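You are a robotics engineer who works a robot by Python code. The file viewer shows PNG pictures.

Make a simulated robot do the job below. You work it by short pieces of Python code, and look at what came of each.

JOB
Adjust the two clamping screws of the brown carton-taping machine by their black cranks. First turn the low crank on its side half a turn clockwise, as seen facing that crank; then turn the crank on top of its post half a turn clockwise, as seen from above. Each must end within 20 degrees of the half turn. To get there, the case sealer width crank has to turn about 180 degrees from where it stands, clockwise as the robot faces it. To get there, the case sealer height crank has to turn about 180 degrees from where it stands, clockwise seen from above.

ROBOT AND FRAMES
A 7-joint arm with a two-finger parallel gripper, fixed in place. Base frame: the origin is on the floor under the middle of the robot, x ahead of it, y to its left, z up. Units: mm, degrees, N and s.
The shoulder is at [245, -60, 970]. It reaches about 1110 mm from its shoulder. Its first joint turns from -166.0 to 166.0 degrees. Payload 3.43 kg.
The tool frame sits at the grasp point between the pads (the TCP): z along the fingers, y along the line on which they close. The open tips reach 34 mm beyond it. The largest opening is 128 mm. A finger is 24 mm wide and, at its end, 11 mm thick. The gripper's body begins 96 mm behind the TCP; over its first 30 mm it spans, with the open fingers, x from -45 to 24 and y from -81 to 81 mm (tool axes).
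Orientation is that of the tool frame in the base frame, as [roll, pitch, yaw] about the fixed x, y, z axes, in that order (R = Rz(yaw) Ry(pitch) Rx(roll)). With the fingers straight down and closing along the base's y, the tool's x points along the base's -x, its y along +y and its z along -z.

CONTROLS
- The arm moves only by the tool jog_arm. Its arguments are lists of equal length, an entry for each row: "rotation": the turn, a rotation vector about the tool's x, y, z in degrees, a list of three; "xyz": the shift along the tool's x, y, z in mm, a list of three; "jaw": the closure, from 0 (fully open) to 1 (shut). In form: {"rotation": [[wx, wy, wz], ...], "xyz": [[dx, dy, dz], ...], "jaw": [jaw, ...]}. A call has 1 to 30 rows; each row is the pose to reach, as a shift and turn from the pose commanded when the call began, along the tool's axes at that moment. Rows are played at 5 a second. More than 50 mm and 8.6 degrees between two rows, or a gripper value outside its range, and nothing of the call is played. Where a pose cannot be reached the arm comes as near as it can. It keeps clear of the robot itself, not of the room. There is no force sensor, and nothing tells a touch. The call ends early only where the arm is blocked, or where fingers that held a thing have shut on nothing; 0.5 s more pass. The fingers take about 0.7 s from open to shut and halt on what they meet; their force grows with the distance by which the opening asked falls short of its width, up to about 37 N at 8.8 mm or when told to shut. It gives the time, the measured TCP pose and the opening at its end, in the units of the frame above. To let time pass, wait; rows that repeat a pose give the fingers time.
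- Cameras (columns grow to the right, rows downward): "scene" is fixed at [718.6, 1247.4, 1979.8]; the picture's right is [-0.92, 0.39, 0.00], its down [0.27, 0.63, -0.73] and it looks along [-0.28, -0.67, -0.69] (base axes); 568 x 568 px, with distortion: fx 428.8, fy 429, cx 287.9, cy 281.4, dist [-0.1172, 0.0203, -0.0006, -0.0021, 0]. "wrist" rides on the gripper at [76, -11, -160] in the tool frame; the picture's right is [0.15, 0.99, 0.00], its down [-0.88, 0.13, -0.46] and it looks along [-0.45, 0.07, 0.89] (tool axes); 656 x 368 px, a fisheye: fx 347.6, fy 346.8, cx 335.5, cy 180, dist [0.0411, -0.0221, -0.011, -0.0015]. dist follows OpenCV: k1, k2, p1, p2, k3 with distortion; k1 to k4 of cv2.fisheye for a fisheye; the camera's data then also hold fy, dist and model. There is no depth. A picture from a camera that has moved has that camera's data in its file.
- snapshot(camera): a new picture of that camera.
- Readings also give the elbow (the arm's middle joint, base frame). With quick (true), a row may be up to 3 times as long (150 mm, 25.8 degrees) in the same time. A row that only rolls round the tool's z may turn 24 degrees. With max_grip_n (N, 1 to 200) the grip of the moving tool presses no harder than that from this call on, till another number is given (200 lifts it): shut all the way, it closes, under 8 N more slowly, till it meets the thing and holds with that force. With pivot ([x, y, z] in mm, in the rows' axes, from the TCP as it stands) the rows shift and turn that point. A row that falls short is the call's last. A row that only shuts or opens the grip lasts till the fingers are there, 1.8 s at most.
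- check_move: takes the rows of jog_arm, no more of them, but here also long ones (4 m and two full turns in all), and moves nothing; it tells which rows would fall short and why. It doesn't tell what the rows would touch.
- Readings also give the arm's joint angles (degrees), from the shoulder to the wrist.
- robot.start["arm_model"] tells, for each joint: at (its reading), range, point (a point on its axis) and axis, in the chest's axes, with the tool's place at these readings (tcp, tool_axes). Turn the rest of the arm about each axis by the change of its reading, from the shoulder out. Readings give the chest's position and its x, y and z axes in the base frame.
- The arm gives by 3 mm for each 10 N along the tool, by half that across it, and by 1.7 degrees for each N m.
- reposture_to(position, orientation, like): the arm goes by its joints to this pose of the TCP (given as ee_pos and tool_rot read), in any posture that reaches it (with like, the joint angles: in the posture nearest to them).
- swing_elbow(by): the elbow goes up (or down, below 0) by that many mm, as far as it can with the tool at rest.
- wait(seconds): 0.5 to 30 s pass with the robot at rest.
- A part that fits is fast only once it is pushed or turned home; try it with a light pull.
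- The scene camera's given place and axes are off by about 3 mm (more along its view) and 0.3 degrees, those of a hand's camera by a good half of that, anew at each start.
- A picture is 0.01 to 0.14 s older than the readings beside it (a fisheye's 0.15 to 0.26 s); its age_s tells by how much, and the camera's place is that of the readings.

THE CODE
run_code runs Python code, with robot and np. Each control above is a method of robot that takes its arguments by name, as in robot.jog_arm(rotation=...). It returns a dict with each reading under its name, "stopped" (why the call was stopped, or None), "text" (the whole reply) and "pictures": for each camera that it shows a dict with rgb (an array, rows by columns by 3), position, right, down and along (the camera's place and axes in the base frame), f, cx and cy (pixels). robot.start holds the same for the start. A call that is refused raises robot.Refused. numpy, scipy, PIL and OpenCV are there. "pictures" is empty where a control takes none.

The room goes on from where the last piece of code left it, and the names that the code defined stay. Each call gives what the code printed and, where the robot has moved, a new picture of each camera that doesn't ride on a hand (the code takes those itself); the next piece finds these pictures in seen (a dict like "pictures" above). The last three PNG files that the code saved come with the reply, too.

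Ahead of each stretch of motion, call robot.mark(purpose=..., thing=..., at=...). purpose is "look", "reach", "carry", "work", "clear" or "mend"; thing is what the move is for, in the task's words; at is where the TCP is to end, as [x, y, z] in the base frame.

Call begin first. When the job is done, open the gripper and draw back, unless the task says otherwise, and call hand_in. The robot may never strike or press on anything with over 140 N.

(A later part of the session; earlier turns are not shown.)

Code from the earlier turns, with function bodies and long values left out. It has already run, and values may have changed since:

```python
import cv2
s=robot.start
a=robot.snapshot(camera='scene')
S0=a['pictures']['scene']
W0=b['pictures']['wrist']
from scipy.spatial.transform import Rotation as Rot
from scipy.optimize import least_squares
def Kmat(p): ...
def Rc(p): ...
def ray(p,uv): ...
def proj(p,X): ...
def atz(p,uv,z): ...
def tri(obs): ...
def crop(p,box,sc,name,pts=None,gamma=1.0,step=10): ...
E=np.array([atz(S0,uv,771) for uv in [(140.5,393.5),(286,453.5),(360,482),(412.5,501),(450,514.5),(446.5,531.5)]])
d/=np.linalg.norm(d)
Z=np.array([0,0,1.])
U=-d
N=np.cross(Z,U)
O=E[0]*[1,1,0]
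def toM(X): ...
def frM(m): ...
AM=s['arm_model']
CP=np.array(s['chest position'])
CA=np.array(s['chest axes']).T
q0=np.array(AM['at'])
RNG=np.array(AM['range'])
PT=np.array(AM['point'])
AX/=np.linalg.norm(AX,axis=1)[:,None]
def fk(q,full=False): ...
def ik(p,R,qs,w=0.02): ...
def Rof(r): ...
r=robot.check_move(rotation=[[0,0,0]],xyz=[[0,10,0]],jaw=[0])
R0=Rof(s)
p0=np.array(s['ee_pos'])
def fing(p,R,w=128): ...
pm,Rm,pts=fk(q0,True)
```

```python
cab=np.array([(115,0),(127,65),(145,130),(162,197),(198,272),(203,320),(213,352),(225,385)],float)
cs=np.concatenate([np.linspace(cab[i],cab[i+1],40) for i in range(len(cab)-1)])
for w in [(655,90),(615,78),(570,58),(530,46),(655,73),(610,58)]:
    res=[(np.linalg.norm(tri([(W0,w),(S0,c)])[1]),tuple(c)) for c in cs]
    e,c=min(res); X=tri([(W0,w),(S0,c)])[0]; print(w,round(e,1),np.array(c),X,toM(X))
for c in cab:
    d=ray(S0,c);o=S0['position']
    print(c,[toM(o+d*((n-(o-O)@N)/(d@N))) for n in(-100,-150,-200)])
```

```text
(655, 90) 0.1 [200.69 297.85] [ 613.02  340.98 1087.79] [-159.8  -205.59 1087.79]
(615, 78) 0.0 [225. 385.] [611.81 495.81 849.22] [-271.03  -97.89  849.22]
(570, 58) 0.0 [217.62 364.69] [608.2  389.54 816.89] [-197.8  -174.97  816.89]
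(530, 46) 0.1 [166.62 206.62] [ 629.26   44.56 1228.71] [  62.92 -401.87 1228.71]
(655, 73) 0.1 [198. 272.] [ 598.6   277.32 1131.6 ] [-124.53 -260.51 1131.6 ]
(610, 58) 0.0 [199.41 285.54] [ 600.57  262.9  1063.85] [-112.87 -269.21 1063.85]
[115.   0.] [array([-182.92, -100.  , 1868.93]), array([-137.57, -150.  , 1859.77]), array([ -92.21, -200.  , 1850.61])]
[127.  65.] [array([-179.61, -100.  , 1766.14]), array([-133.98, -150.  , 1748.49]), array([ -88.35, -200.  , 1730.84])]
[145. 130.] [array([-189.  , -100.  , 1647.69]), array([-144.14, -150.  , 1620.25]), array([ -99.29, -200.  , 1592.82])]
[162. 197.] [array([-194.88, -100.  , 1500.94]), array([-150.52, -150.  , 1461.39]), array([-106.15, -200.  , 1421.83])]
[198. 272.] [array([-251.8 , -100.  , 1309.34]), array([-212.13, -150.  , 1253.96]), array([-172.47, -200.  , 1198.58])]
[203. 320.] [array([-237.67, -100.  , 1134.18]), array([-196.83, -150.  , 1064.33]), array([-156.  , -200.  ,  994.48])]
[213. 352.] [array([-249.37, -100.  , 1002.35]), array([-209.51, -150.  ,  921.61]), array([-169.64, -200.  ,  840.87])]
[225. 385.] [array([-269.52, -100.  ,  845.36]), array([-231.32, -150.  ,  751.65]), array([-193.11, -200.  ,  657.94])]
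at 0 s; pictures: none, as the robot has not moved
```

```python
from scipy.interpolate import CubicSpline, PchipInterpolator
from scipy.spatial.transform import Slerp, RotationSpline
cmd={'p':p0.copy(),'R':R0.copy(),'j':0.0}; last=s
def rows(poses):
    return dict(rotation=[np.degrees(Rot.from_matrix(cmd['R'].T@R).as_rotvec()).tolist() for p,R,j in poses],
                xyz=[(cmd['R'].T@(np.array(p)-cmd['p'])).tolist() for p,R,j in poses],jaw=[float(np.clip(j,0,1)) for p,R,j in poses])
def check(poses): return robot.check_move(**rows(poses))['text']
def play(poses,**kw):
    global last
    for i in range(0,len(poses),30):
        ch=poses[i:i+30]; r=robot.jog_arm(**rows(ch),**kw); last=r
        cmd.update(p=np.array(ch[-1][0],float),R=ch[-1][1],j=ch[-1][2])
        print(r['text']); print('err',np.array(r['ee_pos'])-cmd['p'],np.degrees(Rot.from_matrix(Rof(r)@cmd['R'].T).as_rotvec()))
        if r['stopped']: print('STOPPED',r['stopped']); break
    return r
def path(way,step=40,rstep=6.5,start=None):
    st=start or (cmd['p'],cmd['R'],cmd['j']); way=[st]+list(way)
    P=np.array([w[0] for w in way],float); Rs=Rot.from_matrix([w[1] for w in way]); J=[w[2] for w in way]
    dl=np.maximum(np.linalg.norm(np.diff(P,axis=0),axis=1)/step,np.degrees((Rs[:-1].inv()*Rs[1:]).magnitude())/rstep)
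    t=np.r_[0,np.cumsum(np.maximum(dl,.01))]
    fp=CubicSpline(t,P,bc_type='natural'); fr=RotationSpline(t,Rs) if len(way)>2 else Slerp(t,Rs)
    n=int(np.ceil(t[-1]))+2; v=np.ones(n); v[0]=v[-1]=.35
    if n>4: v[1]=v[-2]=.75
    u=np.minimum(np.cumsum(v)/v.sum()*t[-1],t[-1])
    return [(fp(x),fr(x).as_matrix(),float(np.interp(x,t,J))) for x in u]
def rot(ax,deg): ax=np.array(ax,float); return Rot.from_rotvec(ax/np.linalg.norm(ax)*np.radians(deg)).as_matrix()
def Rlow(lean,slot):
    e=U*np.cos(np.radians(slot))+Z*np.sin(np.radians(slot))   # side the hand comes from
    z=N*np.cos(np.radians(lean))-e*np.sin(np.radians(lean))
    x=-N*np.sin(np.radians(lean))-e*np.cos(np.radians(lean))
    return np.c_[x,np.cross(z,x),z]
X=np.array([1.,0,0])
way=[(np.array([560,15,1160.]),rot(X,10)@R0,0),(np.array([430,190,1050.]),rot(X,28)@R0,0),(np.array([320,430,910.]),rot(X,50)@R0,0),(frM([-700,-250,790]),Rlow(48,28),0)]
q=q0.copy()
for p,R,j in way:
    q,e=ik(p,R,q); print(p,q,round(e,1),fk(q,True)[2][[3,5]].round())
print(check(path(way)))
for lean,sl in [(0,28),(20,28),(30,28),(40,28),(48,28)]:
    ps=[(frM([-865+75*np.cos(np.radians(a_)),-135,630+75*np.sin(np.radians(a_))]),Rlow(lean,sl),0) for a_ in range(55,-126,-30)]
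    print(lean,check(way+ps)); print([round(ik(p,R,q)[1]) for p,R,j in ps])
```

```text
[ 560.   15. 1160.] [-33.86 -17.43 -24.28 113.56 -17.44  80.33  27.7 ] 0.0 [[ 170. -129. 1416.]
 [ 561.  -29. 1407.]]
[ 430.  190. 1050.] [-44.41 -24.37 -13.13 139.53 -26.85  45.78  54.07] 0.0 [[ 143. -172. 1401.]
 [ 431.   72. 1271.]]
[320. 430. 910.] [-41.44   8.41  33.17 147.    -9.84 -21.66  72.55] 3.9 [[ 305.   24. 1415.]
 [ 322.  241. 1073.]]
[202.56 694.97 790.  ] [-74.96  50.94  29.59 115.46  21.6  -53.37  68.44] 0.0 [[ 322.  310. 1229.]
 [ 198.  460.  878.]]
would fall short: row 16, 17, 18, 19, 20, 21, 22 (row 16: joint 4 at its end (1 is at the shoulder); short by 28.0 mm and 2.0 degrees; another posture of the arm reaches the last pose)
0 would fall short: row 3, 4, 5, 9, 10, 11 (row 3: joint 4 at its end (1 is at the shoulder); short by 194.0 mm and 14.0 degrees; no clear posture reaches the last pose from here)
[0, 0, 0, 0, 19, 46, 65]
20 would fall short: row 3, 4, 10, 11 (row 3: joint 4 at its end (1 is at the shoulder); short by 194.0 mm and 14.0 degrees; no clear posture reaches the last pose from here)
[0, 0, 0, 0, 0, 0, 8]
30 would fall short: row 3, 4 (row 3: joint 4 at its end (1 is at the shoulder); short by 194.0 mm and 14.0 degrees; another posture of the arm reaches the last pose)
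[0, 0, 0, 0, 0, 0, 0]
40 would fall short: row 3, 4 (row 3: joint 4 at its end (1 is at the shoulder); short by 194.0 mm and 14.0 degrees; another posture of the arm reaches the last pose)
[0, 0, 0, 0, 0, 0, 0]
48 would fall short: row 3, 4 (row 3: joint 4 at its end (1 is at the shoulder); short by 194.0 mm and 14.0 degrees; another posture of the arm reaches the last pose)
[0, 0, 0, 0, 0, 0, 0]
at 0 s; pictures: scene
```

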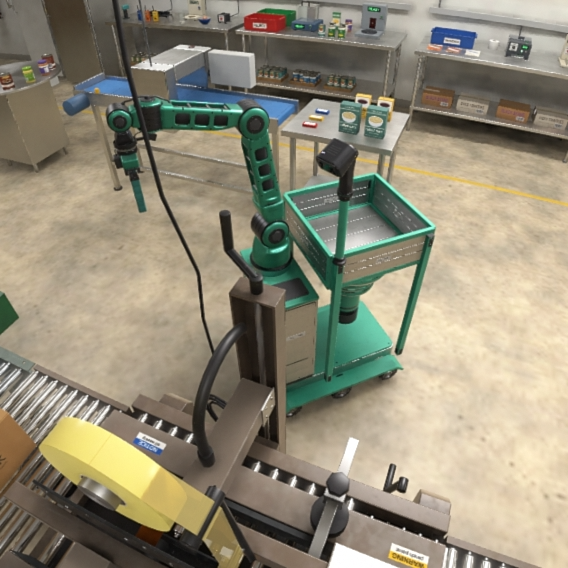

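```python
way=[(np.array([550,40,1220.]),rot(X,12)@R0,0),(np.array([420,215,1150.]),rot(X,28)@R0,0),(np.array([320,450,1000.]),rot(Z,-6)@rot(X,48)@R0,0),(frM([-715,-260,800]),Rlow(38,35),0)]
PA=path(way)
q=q0.copy()
for i,(p,R,j) in enumerate(PA):
    q,e=ik(p,R,q); print(i,p.round(),q.round(),round(e,1),fk(q,True)[2][[3,5]].round().tolist())
print(check(PA))
```

```text
0 [ 701.  -45. 1245.] [-2.  2.  1. 83. 11. 95. -8.] 0.0 [[304.0, -56.0, 1423.0], [702.0, -50.0, 1496.0]]
1 [ 675.  -33. 1242.] [ -4.   0.   5.  86.  37.  95. -28.] 0.0 [[289.0, -53.0, 1425.0], [675.0, -45.0, 1493.0]]
2 [ 639.  -16. 1237.] [ -7.  -0.   8.  87.  67.  96. -52.] 0.0 [[283.0, -49.0, 1425.0], [640.0, -39.0, 1487.0]]
3 [ 605.    2. 1232.] [-72.  -4. -49.  89.  84.  94. -61.] 0.3 [[273.0, -74.0, 1426.0], [606.0, -31.0, 1481.0]]
4 [ 573.   23. 1226.] [-87. -16. -46.  95.  84.  86. -43.] 0.0 [[269.0, -161.0, 1415.0], [574.0, -22.0, 1473.0]]
5 [ 543.   46. 1218.] [-97. -26. -40. 100.  84.  81. -27.] 0.0 [[290.0, -226.0, 1393.0], [544.0, -9.0, 1463.0]]
6 [ 516.   72. 1209.] [-106.  -34.  -34.  106.   82.   76.  -10.] 0.0 [[328.0, -269.0, 1368.0], [517.0, 6.0, 1451.0]]
7 [ 491.  100. 1199.] [-115.  -40.  -30.  110.   79.   72.    6.] 0.0 [[374.0, -290.0, 1343.0], [492.0, 23.0, 1438.0]]
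8 [ 469.  131. 1187.] [-123.  -44.  -28.  115.   75.   68.   20.] 0.0 [[418.0, -292.0, 1323.0], [470.0, 42.0, 1422.0]]
9 [ 449.  162. 1174.] [-130.  -47.  -26.  119.   71.   63.   32.] 0.0 [[457.0, -282.0, 1308.0], [450.0, 62.0, 1404.0]]
10 [ 431.  195. 1160.] [-136.  -49.  -27.  122.   67.   58.   43.] 0.0 [[487.0, -264.0, 1299.0], [431.0, 83.0, 1385.0]]
11 [ 414.  227. 1144.] [-142.  -49.  -28.  126.   64.   52.   52.] 0.0 [[510.0, -243.0, 1294.0], [415.0, 105.0, 1363.0]]
12 [ 399.  259. 1127.] [-147.  -50.  -30.  129.   60.   45.   59.] 0.0 [[526.0, -219.0, 1293.0], [399.0, 126.0, 1340.0]]
13 [ 385.  291. 1108.] [-151.  -49.  -33.  132.   57.   38.   66.] 0.0 [[537.0, -193.0, 1295.0], [384.0, 148.0, 1315.0]]
14 [ 372.  322. 1089.] [-156.  -48.  -38.  134.   55.   31.   71.] 0.0 [[542.0, -165.0, 1301.0], [369.0, 170.0, 1288.0]]
15 [ 360.  353. 1069.] [-161.  -46.  -43.  136.   53.   23.   76.] 0.0 [[542.0, -134.0, 1309.0], [354.0, 192.0, 1261.0]]
16 [ 348.  384. 1048.] [-164.  -42.  -49.  138.   48.   15.   80.] 0.0 [[526.0, -107.0, 1327.0], [339.0, 214.0, 1233.0]]
17 [ 335.  414. 1027.] [-164.  -33.  -58.  138.   36.    6.   83.] 0.0 [[474.0, -89.0, 1364.0], [322.0, 236.0, 1204.0]]
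18 [ 323.  444. 1005.] [-164.  -19.  -68.  139.   21.   -2.   86.] 0.0 [[386.0, -60.0, 1405.0], [305.0, 259.0, 1174.0]]
19 [310. 473. 983.] [-152.    3.  -71.  138.   -4.   -9.   88.] 0.0 [[230.0, -7.0, 1424.0], [287.0, 282.0, 1144.0]]
20 [296. 502. 961.] [-145.   14.  -67.  137.  -12.  -16.   91.] 0.0 [[161.0, 46.0, 1407.0], [268.0, 305.0, 1114.0]]
21 [281. 530. 938.] [-142.   23.  -64.  136.  -13.  -22.   94.] 0.0 [[115.0, 90.0, 1382.0], [248.0, 328.0, 1084.0]]
22 [266. 558. 916.] [-141.   30.  -61.  133.  -12.  -27.   98.] 0.0 [[76.0, 126.0, 1352.0], [229.0, 351.0, 1053.0]]
23 [251. 586. 893.] [-140.   38.  -58.  130.  -10.  -31.  102.] 0.0 [[40.0, 156.0, 1318.0], [209.0, 374.0, 1021.0]]
24 [235. 614. 871.] [-141.   44.  -56.  127.   -6.  -34.  107.] 0.0 [[7.0, 180.0, 1279.0], [190.0, 398.0, 990.0]]
25 [219. 641. 848.] [-141.   51.  -54.  123.   -1.  -35.  111.] 0.0 [[-21.0, 199.0, 1238.0], [171.0, 421.0, 957.0]]
26 [203. 669. 825.] [-141.   57.  -53.  118.    4.  -35.  116.] 0.0 [[-44.0, 214.0, 1196.0], [152.0, 444.0, 925.0]]
27 [191. 689. 808.] [-141.   61.  -51.  115.    8.  -35.  119.] 0.0 [[-57.0, 224.0, 1165.0], [139.0, 461.0, 900.0]]
28 [185. 699. 800.] [-141.   63.  -51.  113.   10.  -34.  120.] 0.0 [[-62.0, 229.0, 1150.0], [133.0, 470.0, 889.0]]
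would fall short: row 23 (row 23: the arm would meet the robot's body; short by 9.0 mm and 1.0 degrees; another posture of the arm reaches the last pose)
at 0 s; pictures: scene
```

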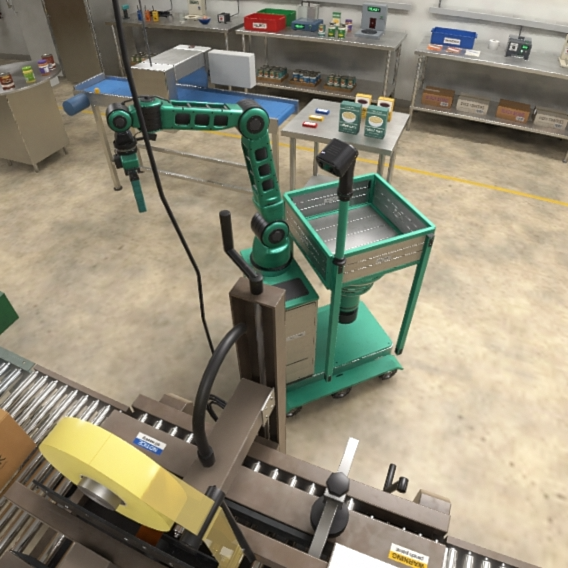

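```python
SH=np.array([244.4,-59.3,0])
def cyl(az,r,z,tilt,roll=None,j=0):
    roll=-az if roll is None else roll
    return (SH+rot(Z,az)@[r,0,z],rot(Z,az)@rot([0,1,0],-tilt)@rot(Z,roll)@R0,j)
way=[cyl(25,385,1215,6,j=.05),cyl(55,375,1160,18,j=.15),cyl(77,500,1030,38,j=.3),cyl(87,700,860,58,j=.45)]
PA=path(way)
q=q0.copy()
for i,(p,R,j) in enumerate(PA):
    q,e=ik(p,R,q,w=.3); print(i,p.round(),q.round(),round(e,1),fk(q,True)[2][[3,5]].round().tolist(),toM(p).round())
print(check(PA))
```

```text
0 [ 706.  -40. 1245.] [-5.  3. -2. 83.  4. 94. -1.] 0.4 [[306.0, -55.0, 1423.0], [705.0, -41.0, 1496.0]] [ 177. -406. 1245.]
1 [ 689.  -17. 1240.] [-7.  0. -0. 86.  6. 93.  0.] 0.7 [[286.0, -55.0, 1425.0], [685.0, -19.0, 1492.0]] [ 149. -402. 1240.]
2 [ 667.   13. 1235.] [-12.  -3.  -0.  90.   9.  90.   3.] 1.6 [[263.0, -56.0, 1427.0], [658.0, 11.0, 1486.0]] [ 112. -397. 1235.]
3 [ 644.   43. 1229.] [-18.  -6.  -2.  94.   9.  88.   7.] 1.6 [[241.0, -62.0, 1427.0], [630.0, 39.0, 1480.0]] [  74. -393. 1229.]
4 [ 620.   73. 1222.] [-25.  -8.  -3.  98.   9.  86.  13.] 1.0 [[223.0, -71.0, 1426.0], [602.0, 66.0, 1473.0]] [  36. -389. 1222.]
5 [ 595.  101. 1215.] [-31. -11.  -4. 101.   9.  84.  19.] 0.7 [[209.0, -84.0, 1425.0], [572.0, 91.0, 1465.0]] [  -2. -386. 1215.]
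6 [ 569.  129. 1208.] [-37. -13.  -4. 104.   8.  82.  25.] 0.6 [[197.0, -99.0, 1423.0], [542.0, 113.0, 1457.0]] [ -40. -385. 1208.]
7 [ 543.  157. 1200.] [-43. -15.  -4. 107.   6.  79.  32.] 0.5 [[189.0, -114.0, 1420.0], [511.0, 132.0, 1448.0]] [ -77. -385. 1200.]
8 [ 517.  184. 1190.] [-48. -17.  -4. 110.   5.  75.  39.] 0.4 [[185.0, -129.0, 1418.0], [481.0, 149.0, 1436.0]] [-115. -384. 1190.]
9 [ 492.  210. 1179.] [-52. -18.  -3. 113.   3.  71.  46.] 0.3 [[184.0, -141.0, 1416.0], [452.0, 164.0, 1422.0]] [-152. -383. 1179.]
10 [ 468.  237. 1166.] [-56. -19.  -2. 116.   2.  66.  52.] 0.3 [[185.0, -149.0, 1414.0], [425.0, 179.0, 1406.0]] [-187. -382. 1166.]
11 [ 447.  265. 1150.] [-59. -19.  -1. 119.   0.  61.  58.] 0.2 [[189.0, -152.0, 1414.0], [402.0, 192.0, 1387.0]] [-222. -378. 1150.]
12 [ 427.  292. 1133.] [-61. -18.   1. 121.  -1.  54.  63.] 0.2 [[194.0, -150.0, 1415.0], [383.0, 206.0, 1364.0]] [-255. -372. 1133.]
13 [ 410.  320. 1113.] [-63. -17.   2. 124.  -2.  47.  67.] 0.2 [[200.0, -143.0, 1417.0], [366.0, 219.0, 1339.0]] [-288. -365. 1113.]
14 [ 394.  349. 1092.] [-64. -15.   4. 127.  -2.  39.  70.] 0.2 [[207.0, -130.0, 1420.0], [352.0, 234.0, 1311.0]] [-319. -356. 1092.]
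15 [ 379.  377. 1070.] [-66. -13.   5. 129.  -3.  31.  73.] 0.3 [[216.0, -112.0, 1423.0], [340.0, 248.0, 1282.0]] [-349. -347. 1070.]
16 [ 366.  406. 1047.] [-67.  -9.   7. 131.  -2.  23.  75.] 0.3 [[227.0, -88.0, 1426.0], [330.0, 264.0, 1252.0]] [-379. -336. 1047.]
17 [ 354.  435. 1024.] [-68.  -5.   8. 132.  -2.  15.  78.] 0.3 [[238.0, -59.0, 1427.0], [321.0, 281.0, 1220.0]] [-408. -324. 1024.]
18 [ 342.  464. 1001.] [-69.  -1.  10. 132.  -1.   7.  79.] 0.3 [[250.0, -25.0, 1426.0], [313.0, 299.0, 1189.0]] [-437. -312. 1001.]
19 [331. 493. 978.] [-71.   4.  11. 132.   1.  -1.  81.] 0.3 [[261.0, 13.0, 1421.0], [305.0, 319.0, 1158.0]] [-465. -300.  978.]
20 [321. 521. 955.] [-72.   9.  12. 132.   2.  -8.  82.] 0.3 [[272.0, 52.0, 1413.0], [298.0, 339.0, 1126.0]] [-493. -287.  955.]
21 [311. 550. 932.] [-73.  15.  12. 130.   3. -15.  83.] 0.3 [[280.0, 92.0, 1400.0], [291.0, 360.0, 1094.0]] [-521. -274.  932.]
22 [301. 579. 909.] [-75.  20.  12. 128.   4. -21.  84.] 0.2 [[287.0, 132.0, 1383.0], [284.0, 381.0, 1062.0]] [-548. -261.  909.]
23 [291. 608. 886.] [-76.  26.  13. 126.   5. -26.  84.] 0.2 [[292.0, 171.0, 1362.0], [278.0, 403.0, 1029.0]] [-576. -248.  886.]
24 [284. 630. 868.] [-77.  30.  13. 124.   5. -30.  85.] 0.2 [[295.0, 198.0, 1344.0], [273.0, 419.0, 1005.0]] [-596. -238.  868.]
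25 [281. 640. 860.] [-77.  32.  13. 123.   5. -32.  85.] 0.1 [[297.0, 211.0, 1335.0], [271.0, 427.0, 993.0]] [-606. -233.  860.]
every row is in reach
at 0 s; pictures: scene
```

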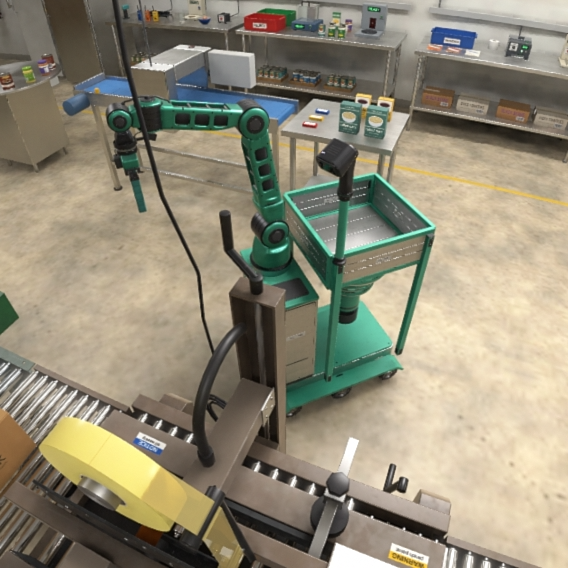

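```python
w1=cyl(35,360,1205,10,j=.15)
robot.mark(purpose='reach',thing='low crank (width crank)',at=w1[0].tolist())
play(path([w1]))
def snap(c='wrist'): return robot.snapshot(camera=c)['pictures'][c]
W1=snap(); crop(W1,(0,0,656,368),2,'c1.png',step=50,gamma=.8)
print(fk(last['joint angles']))
```

```text
t: 6.3
ee_pos: [539.1, 150.6, 1202.5]
tool_rot: [174.5, 8.4, 179.4]
width: 110.2
joint angles: [-104.8, -19.5, -32.8, 103.3, 75.0, 71.8, -2.6]
elbow: [296.7, -170.3, 1412.0]
joints allow a turn about the tool's z of: [180.0, -170.0]
chest position: [257.8, 0.7, 965.7]
chest axes: [[0.9999, 0.0, -0.0139], [0.0, 1.0, 0.0], [0.0139, 0.0, 0.9999]]
err [-0.19  3.41 -2.5 ] [-0.37 -0.42 -0.26]
(array([ 521.43,  151.72, 1208.77]), array([[-0.99, -0.01,  0.16],
       [ 0.01,  1.  ,  0.09],
       [-0.16,  0.09, -0.98]]))
at 6 s; pictures: scene, c1.png
```

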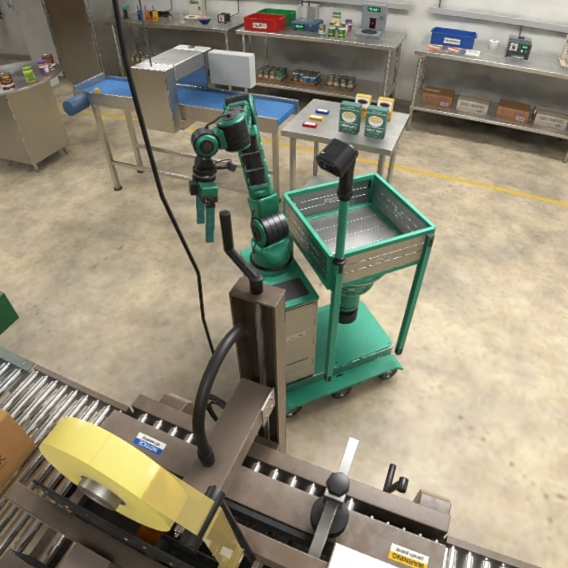

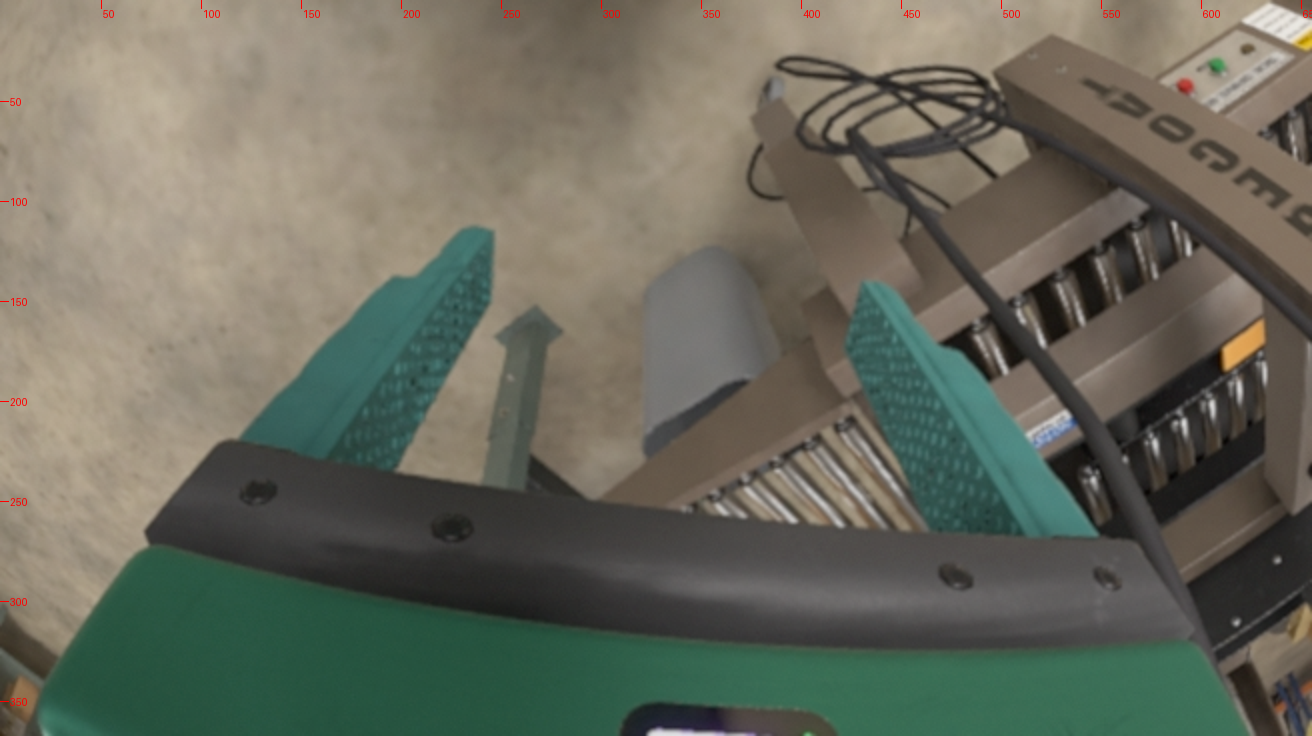

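```python
for w in [(425,66),(470,118),(520,183),(555,232),(580,280),(605,330),(622,362)]:
    res=[(np.linalg.norm(tri([(W1,w),(S0,c)])[1]),tuple(c)) for c in cs]
    e,c=min(res); X_=tri([(W1,w),(S0,c)])[0]; print(w,round(e,1),np.array(c),X_,toM(X_),proj(W0,X_))
for ob in [[(W0,(590,25.5)),(W1,(525,17))],[(W0,(584.5,33)),(W1,(515.5,27.5))],[(W0,(599.5,35.5)),(W1,(530,35))]]:
    X_,e=tri(ob); print(toM(X_),e)
way=[cyl(60,375,1150,20,j=.25),cyl(78,500,1030,38,j=.35),cyl(85,630,920,52,j=.45)]
print(check(path(way)))
```

```text
(425, 66) 0.1 [221. 374.] [599.92 365.62 726.59] [-186.55 -197.65  726.59] [538.29  44.5 ]
(470, 118) 0.1 [210.95 345.44] [616.03 383.22 915.46] [-187.81 -173.83  915.46] [598.12  71.32]
(520, 183) 0.0 [202.49 315.08] [ 623.41  389.2  1066.36] [-186.9  -164.37 1066.36] [660.16 102.16]
(555, 232) 0.3 [199.67 288.  ] [ 614.4   375.26 1159.09] [-183.27 -180.57 1159.09] [702.16 116.87]
(580, 280) 0.7 [196.15 268.15] [ 611.72  363.09 1221.11] [-176.48 -191.02 1221.11] [730.47 132.71]
(605, 330) 1.0 [191.54 258.54] [ 621.13  374.3  1267.29] [-177.87 -176.44 1267.29] [750.63 160.8 ]
(622, 362) 0.4 [187.85 250.85] [ 626.39  381.75 1299.61] [-179.5  -167.47 1299.61] [760.94 180.18]
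[-558.49  -27.71  422.13] [array([1.05, 1.11]), array([-1.14, -1.21])]
[-500.61  -31.91  456.21] [array([1.09, 1.15]), array([-1.18, -1.25])]
[-493.55  -38.32  545.57] [array([1.48, 1.51]), array([-1.63, -1.69])]
every row is in reach
at 6 s; pictures: scene
```

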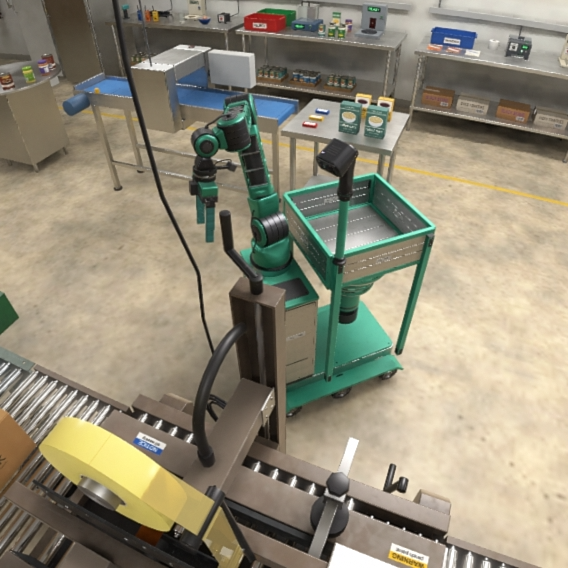

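```python
way=[cyl(60,385,1150,20,j=.25),cyl(79,510,1030,38,j=.35),cyl(91,660,890,54,j=.45)]
PA=path(way); print(len(PA),check(PA),toM(way[-1][0]))
for lean,sl in [(30,30),(38,30),(45,30)]:
    Rl=Rlow(lean,sl)
    ps=[(frM([-865+75*np.cos(np.radians(a_)),-135,630+75*np.sin(np.radians(a_))]),Rl,.8) for a_ in range(55,-126,-20)]
    ap=path([(ps[0][0]-Rl[:,2]*110,Rl,.5),ps[0]],start=way[-1],step=60,rstep=10)
    al=PA[1::2]+ap+ps
    print(lean,len(PA[1::2]),len(ap),check(al))
def wcam(p,R):
    c=dict(W0); Rr=R@R0.T
    c.update(position=p+Rr@(W0['position']-p0),right=Rr@W0['right'],down=Rr@W0['down'],along=Rr@W0['along']); return c
print(proj(wcam(*way[-1][:2]),[frM([-865,-100,630]),frM([-825,-100,700])]))
```

```text
18 every row is in reach [-611.46 -294.55  890.  ]
30 9 8 every row is in reach
38 9 8 every row is in reach
45 9 8 every row is in reach
[[322.49  41.03]
 [346.02  66.59]]
at 6 s; pictures: scene
```

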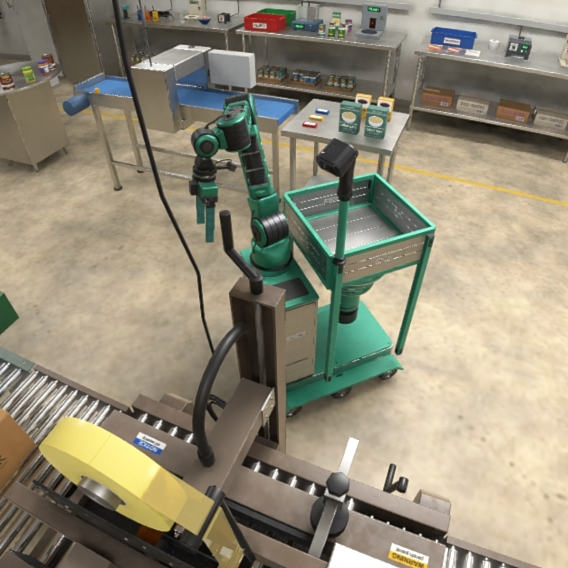

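```python
robot.mark(purpose='reach',thing='low crank (width crank)',at=way[-1][0].tolist())
play(PA)
W2=snap(); crop(W2,(0,0,656,368),2,'c1.png',step=50,gamma=.8)
print(fk(last['joint angles'])[0], W2['position'])
```

```text
t: 12.5
ee_pos: [231.8, 600.7, 888.8]
tool_rot: [126.0, -0.8, -179.5]
width: 71.0
joint angles: [-92.2, 23.9, 1.8, 126.4, 3.4, -24.3, 92.7]
elbow: [232.6, 162.9, 1369.6]
joints allow a turn about the tool's z of: [80.0, -10.0]
chest position: [257.6, 0.7, 965.8]
chest axes: [[0.9999, 0.0, -0.0136], [0.0, 1.0, 0.0], [0.0136, 0.0, 0.9999]]
err [-1.08  0.1  -1.2 ] [-0.1  -0.13 -0.07]
[217.66 601.97 891.67] [157.4 463.9 974.5]
at 12 s; pictures: scene, c1.png
```

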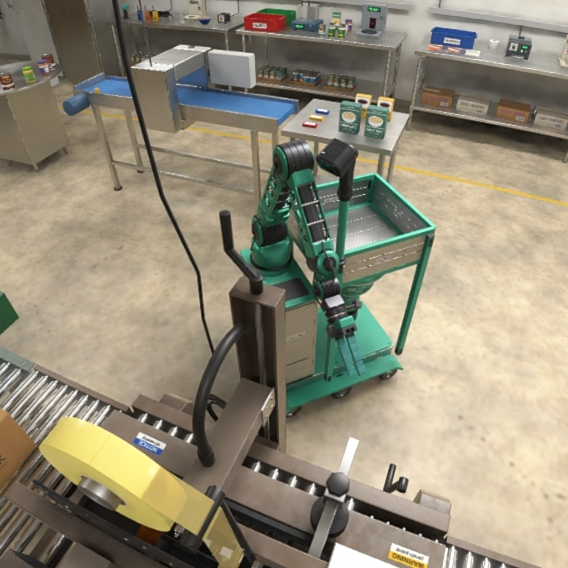

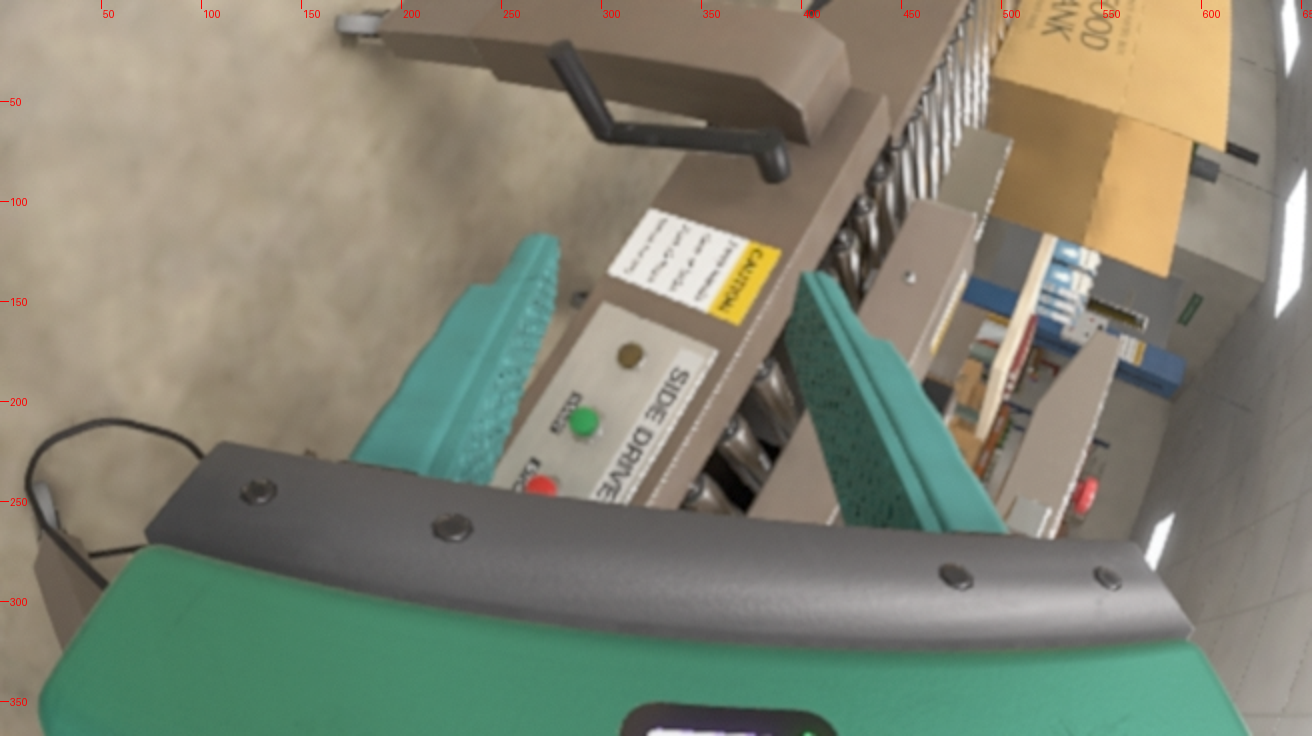

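```python
S2=snap('scene')
crop(W2,(260,5,420,110),9,'c1.png',gamma=.6)
for n,w,c in [('tip',(278.5,23),(392.6,465)),('root',(301,65),(386.3,490)),('hub out',(383,70),(403.3,478)),('hub in',(388,85),(400.5,490))]:
    X_,e=tri([(W2,w),(S0,c)]); print(n,X_,toM(X_),e)
p,R=np.array(last['ee_pos']),Rof(last)
crop(S2,(310,290,390,390),10,'c2.png',pts=proj(S2,fing(p,R,71)),gamma=.8)
crop(W2,(200,80,480,260),5,'c3.png',pts=proj(W2,fing(p,R,71)),gamma=.8,step=20)
```

```text
tip [172.84 844.9  597.61] [-827.73 -166.05  597.61] [array([0.  , 0.05]), array([ 0.03, -0.01])]
root [237.68 907.5  598.97] [-826.89  -75.93  598.97] [array([ 0.63, -1.01]), array([-0.61,  0.08])]
hub out [220.3  932.13 735.93] [-856.64  -71.05  735.93] [array([ 0.21, -0.29]), array([-0.17,  0.04])]
hub in [245.9  958.82 735.45] [-857.72  -34.08  735.45] [array([-0.06,  0.1 ]), array([ 0.07, -0.02])]
at 12 s; pictures: c1.png, c2.png, c3.png
```

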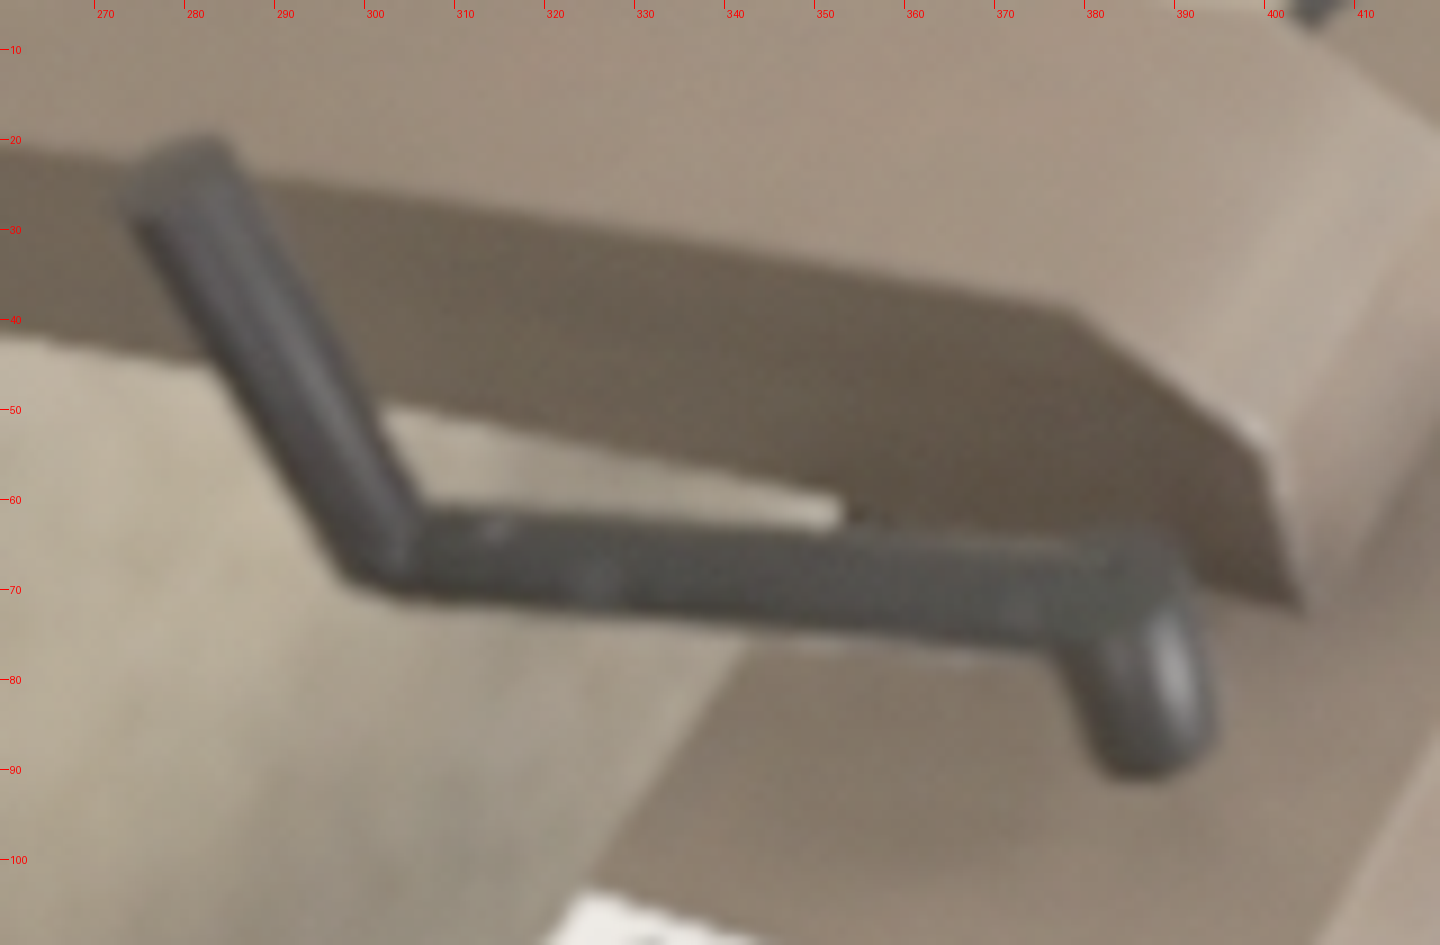

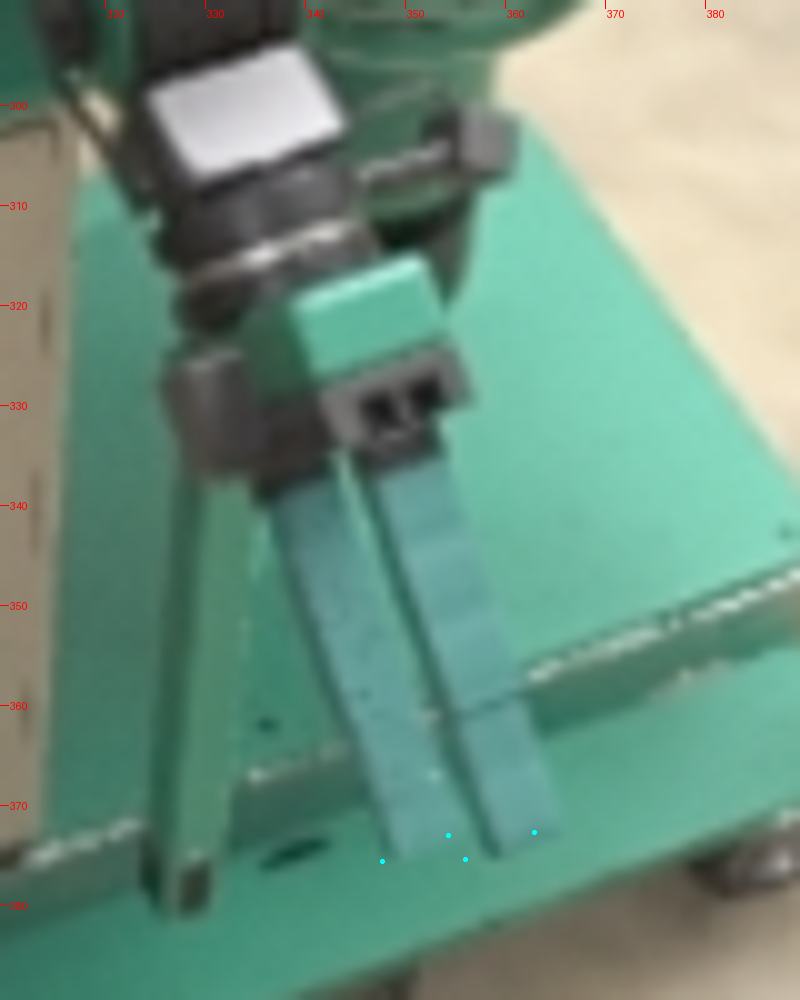

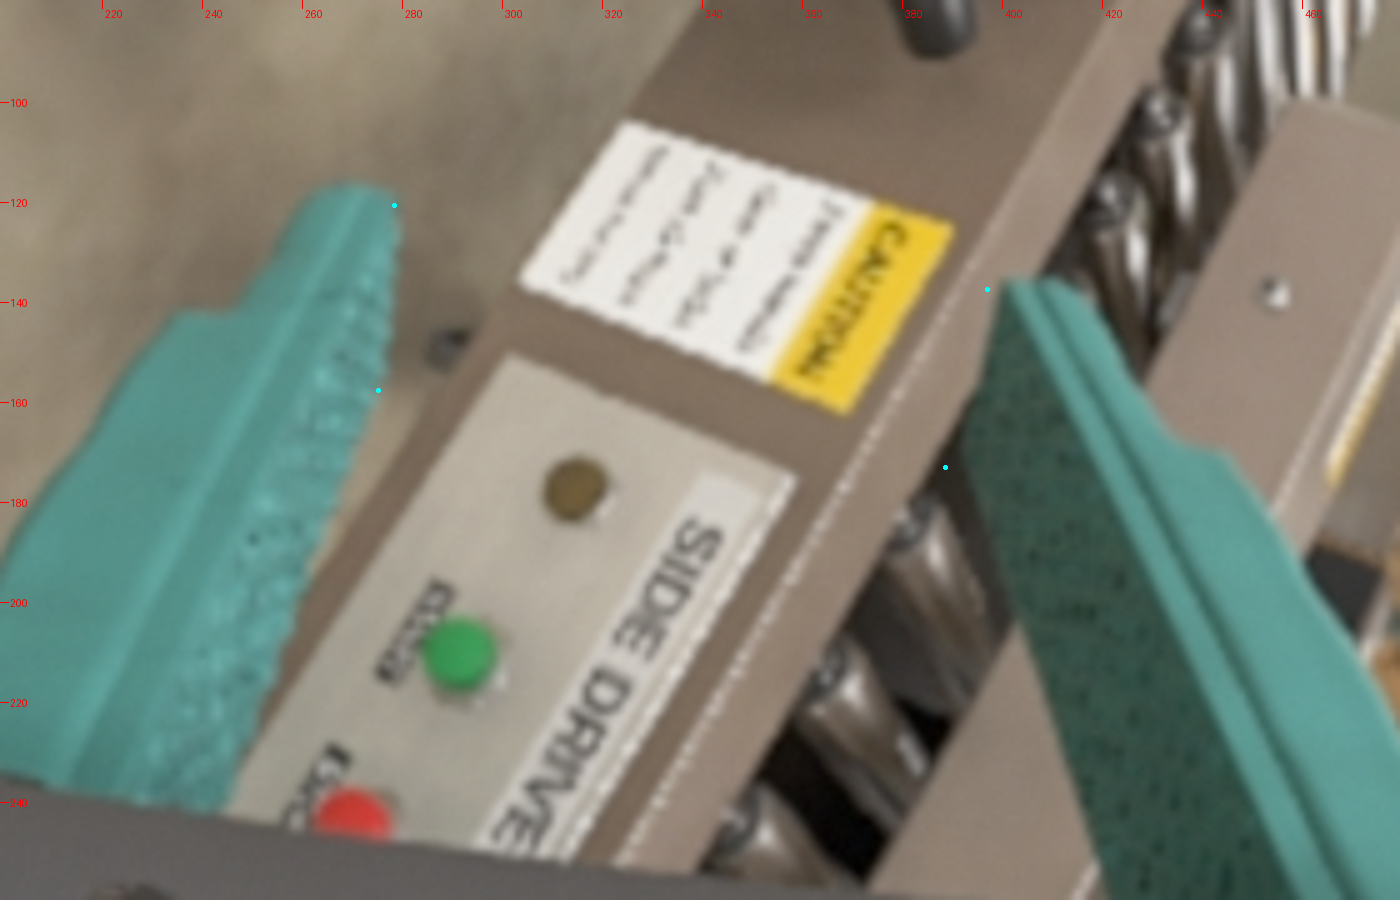

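```python
HUB=np.array([-857.2,735.7]); H0=np.array([-827.5,598.]); RL=np.linalg.norm(H0-HUB); TH0=np.degrees(np.arctan2(*(H0-HUB)[::-1])); print(RL,TH0)
def lowpose(f,lean,s0,s1,n=-135,back=8,j=1):
    th=np.radians(TH0-180*f); R=Rlow(lean,s0+(s1-s0)*f)
    return (frM([HUB[0]+RL*np.cos(th),n,HUB[1]+RL*np.sin(th)])-back*R[:,2],R,j)
qn=np.array(last['joint angles'])
for lean in (40,48,55,62):
  for s0,s1 in [(25,10),(50,-25),(65,-45)]:
    ps=[lowpose(f,lean,s0,s1) for f in np.linspace(0,1,16)]
    Rl=ps[0][1]
    ap=path([(ps[0][0]-Rl[:,2]*110,Rl,.5),ps[0]],step=50,rstep=10)
    q=qn.copy(); q4=[]
    for p,R,j in ps[::3]:
        q,e=ik(p,R,q,w=.1); q4.append(round(q[3]))
    print(lean,s0,s1,len(ap),check(ap+ps),q4)
```

```text
140.86653257605235 -77.8285417914125
40 25 10 11 every row is in reach [70, 50, 33, 37, 56, 76]
40 50 -25 11 every row is in reach [67, 48, 33, 35, 52, 68]
40 65 -45 11 every row is in reach [60, 46, 33, 32, 44, 55]
48 25 10 11 every row is in reach [73, 55, 41, 44, 60, 78]
48 50 -25 10 every row is in reach [69, 53, 41, 43, 57, 71]
48 65 -45 10 every row is in reach [61, 51, 41, 41, 49, 58]
55 25 10 11 every row is in reach [73, 56, 43, 46, 61, 78]
55 50 -25 10 every row is in reach [69, 55, 43, 45, 57, 69]
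55 65 -45 10 every row is in reach [61, 52, 43, 42, 49, 54]
62 25 10 11 every row is in reach [71, 54, 42, 45, 60, 76]
62 50 -25 10 every row is in reach [67, 53, 42, 43, 54, 64]
62 65 -45 10 every row is in reach [58, 50, 42, 40, 43, 44]
at 12 s; pictures: scene
```

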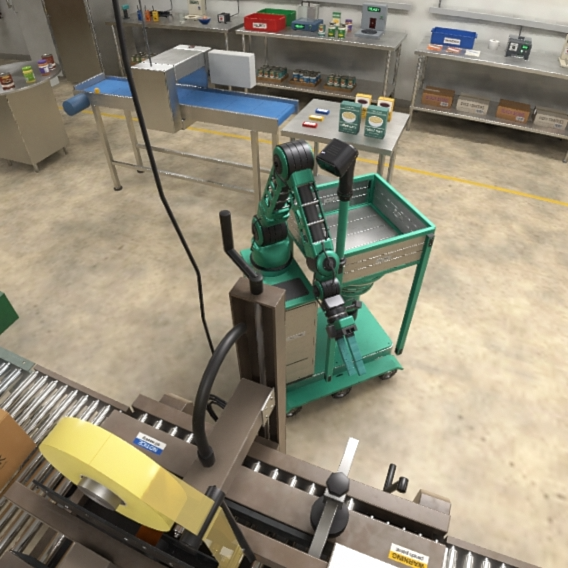

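```python
LEAN,SL0,SL1=50,60,-35
g=lowpose(0,LEAN,SL0,SL1); Rl=g[1]
pre=(g[0]-Rl[:,2]*80,Rl,.5)
PA=path([pre]); print(check(PA),toM(pre[0]))
robot.mark(purpose='reach',thing='low crank (width crank) handle',at=g[0].tolist())
play(PA)
W3=snap(); 
pts=[frM([H0[0],-166,H0[1]]),frM([H0[0],-135,H0[1]]),frM([H0[0],-76,H0[1]]),frM([HUB[0],-71,HUB[1]]),frM([HUB[0],-34,HUB[1]])]
crop(W3,(0,0,656,368),2,'c1.png',step=50,gamma=.7,pts=proj(W3,pts)); print(proj(W3,pts))
crop(W3,(280,40,560,190),5,'c2.png',step=10,gamma=.6)
```

```text
every row is in reach [-793.79 -191.57  656.38]
t: 15.4
ee_pos: [179.0, 802.0, 652.8]
tool_rot: [143.3, 34.0, -157.9]
width: 65.1
joint angles: [-101.8, 65.0, 2.2, 80.1, 22.4, -9.8, 62.5]
elbow: [155.3, 359.2, 1126.6]
joints allow a turn about the tool's z of: [200.0, -20.0]
chest position: [257.6, 0.8, 965.8]
chest axes: [[0.9999, 0.0, -0.0136], [0.0, 1.0, -0.0001], [0.0136, 0.0001, 0.9999]]
err [ 0.55 -0.81 -3.58] [-0.17 -0.26  0.17]
[[343.31  98.68]
 [337.57 123.21]
 [329.46 158.21]
 [427.18 287.99]
 [412.95 291.62]]
at 15 s; pictures: scene, c1.png, c2.png
```

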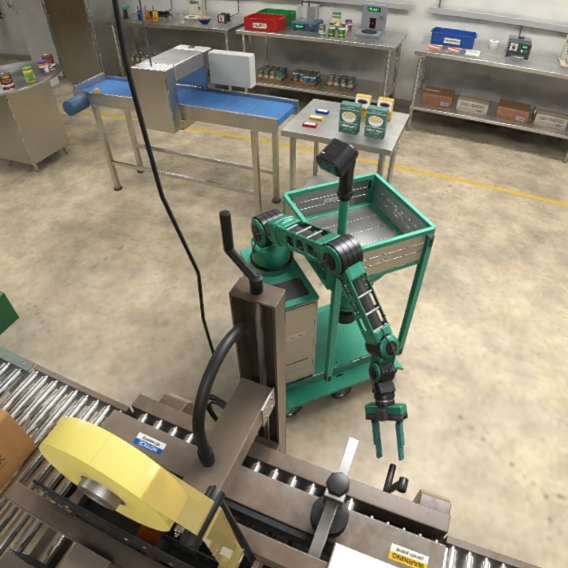

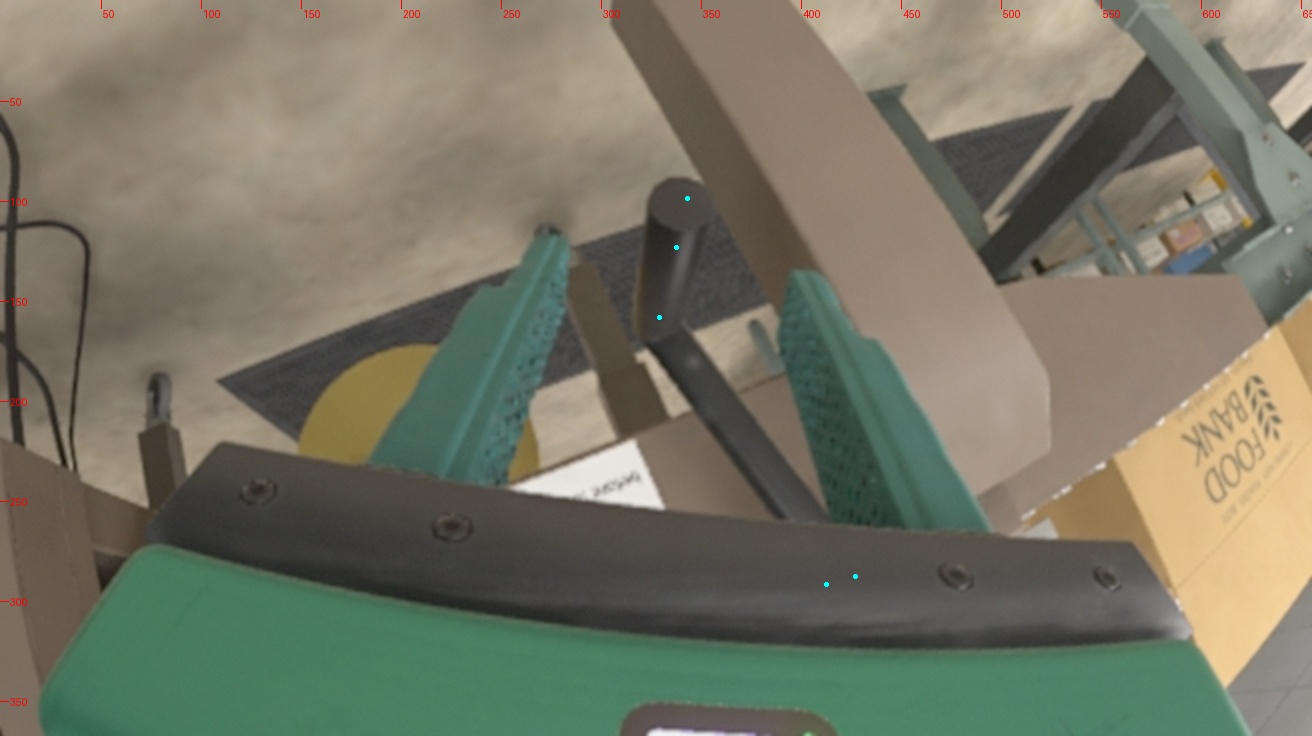

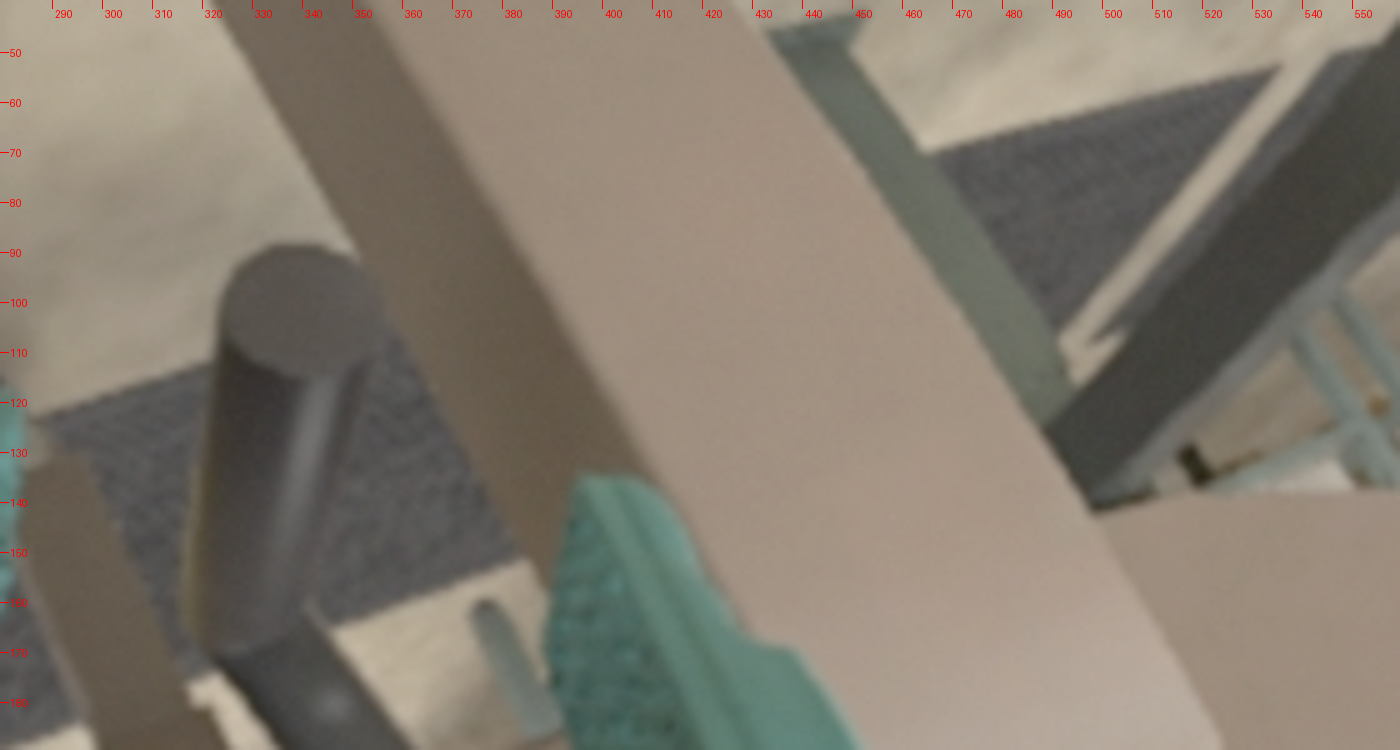

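```python
for ob in [[(W2,(278.5,23.5)),(W3,(339.5,101.5))],[(W2,(301,65)),(W3,(328.5,159))],[(W2,(278.5,23.5)),(W3,(339.5,101.5)),(S0,(392.6,465))],[(W2,(301,65)),(W3,(328.5,159)),(S0,(386.3,490))]]:
    X_,e=tri(ob); print(toM(X_),e)
H0=np.array([-825.5,598.5]); HUB=np.array([-855.5,736.]); RL=np.linalg.norm(H0-HUB); TH0=np.degrees(np.arctan2(*(H0-HUB)[::-1]))
SAG=np.array([0,0.5,3.])
def lp(f,j=1):
    p,R,_=lowpose(f,LEAN,SL0,SL1,n=-132,back=2); return (p+SAG,R,j)
g=lp(0,.5)
PA=path([g],step=28)
print(check(PA+[lp(f) for f in np.linspace(0,1,20)]))
robot.mark(purpose='reach',thing='low crank (width crank) handle',at=g[0].tolist())
play(PA+[lp(0,1)],max_grip_n=16)
W4=snap(); crop(W4,(0,0,656,368),2,'c1.png',step=50,gamma=.7,pts=proj(W4,[frM([H0[0],n,H0[1]]) for n in(-166,-76)]))
```

```text
[-823.82 -168.46  601.2 ] [array([-0.49,  0.31]), array([1.27, 0.27])]
[-826.7   -73.47  597.09] [array([ 0.28, -0.13]), array([-0.55, -0.13])]
[-826.37 -165.42  598.49] [array([0.07, 0.51]), array([ 2.46, -1.29]), array([-0.37, -0.09])]
[-826.75  -75.95  598.66] [array([ 0.44, -0.99]), array([0.48, 0.13]), array([-0.67,  0.09])]
every row is in reach
t: 19.6
ee_pos: [198.4, 865.9, 598.7]
tool_rot: [143.1, 34.0, -158.0]
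width: 23.1
joint angles: [-99.5, 76.3, 1.3, 61.7, 19.4, -4.1, 58.3]
elbow: [168.3, 386.1, 1039.8]
joints allow a turn about the tool's z of: [220.0, -20.0]
chest position: [257.6, 0.9, 965.8]
chest axes: [[0.9999, 0.0, -0.0136], [0.0, 1.0, -0.0002], [0.0136, 0.0002, 0.9999]]
err [ 0.1  -0.34 -4.13] [-0.02 -0.19  0.18]
at 20 s; pictures: scene, c1.png
```

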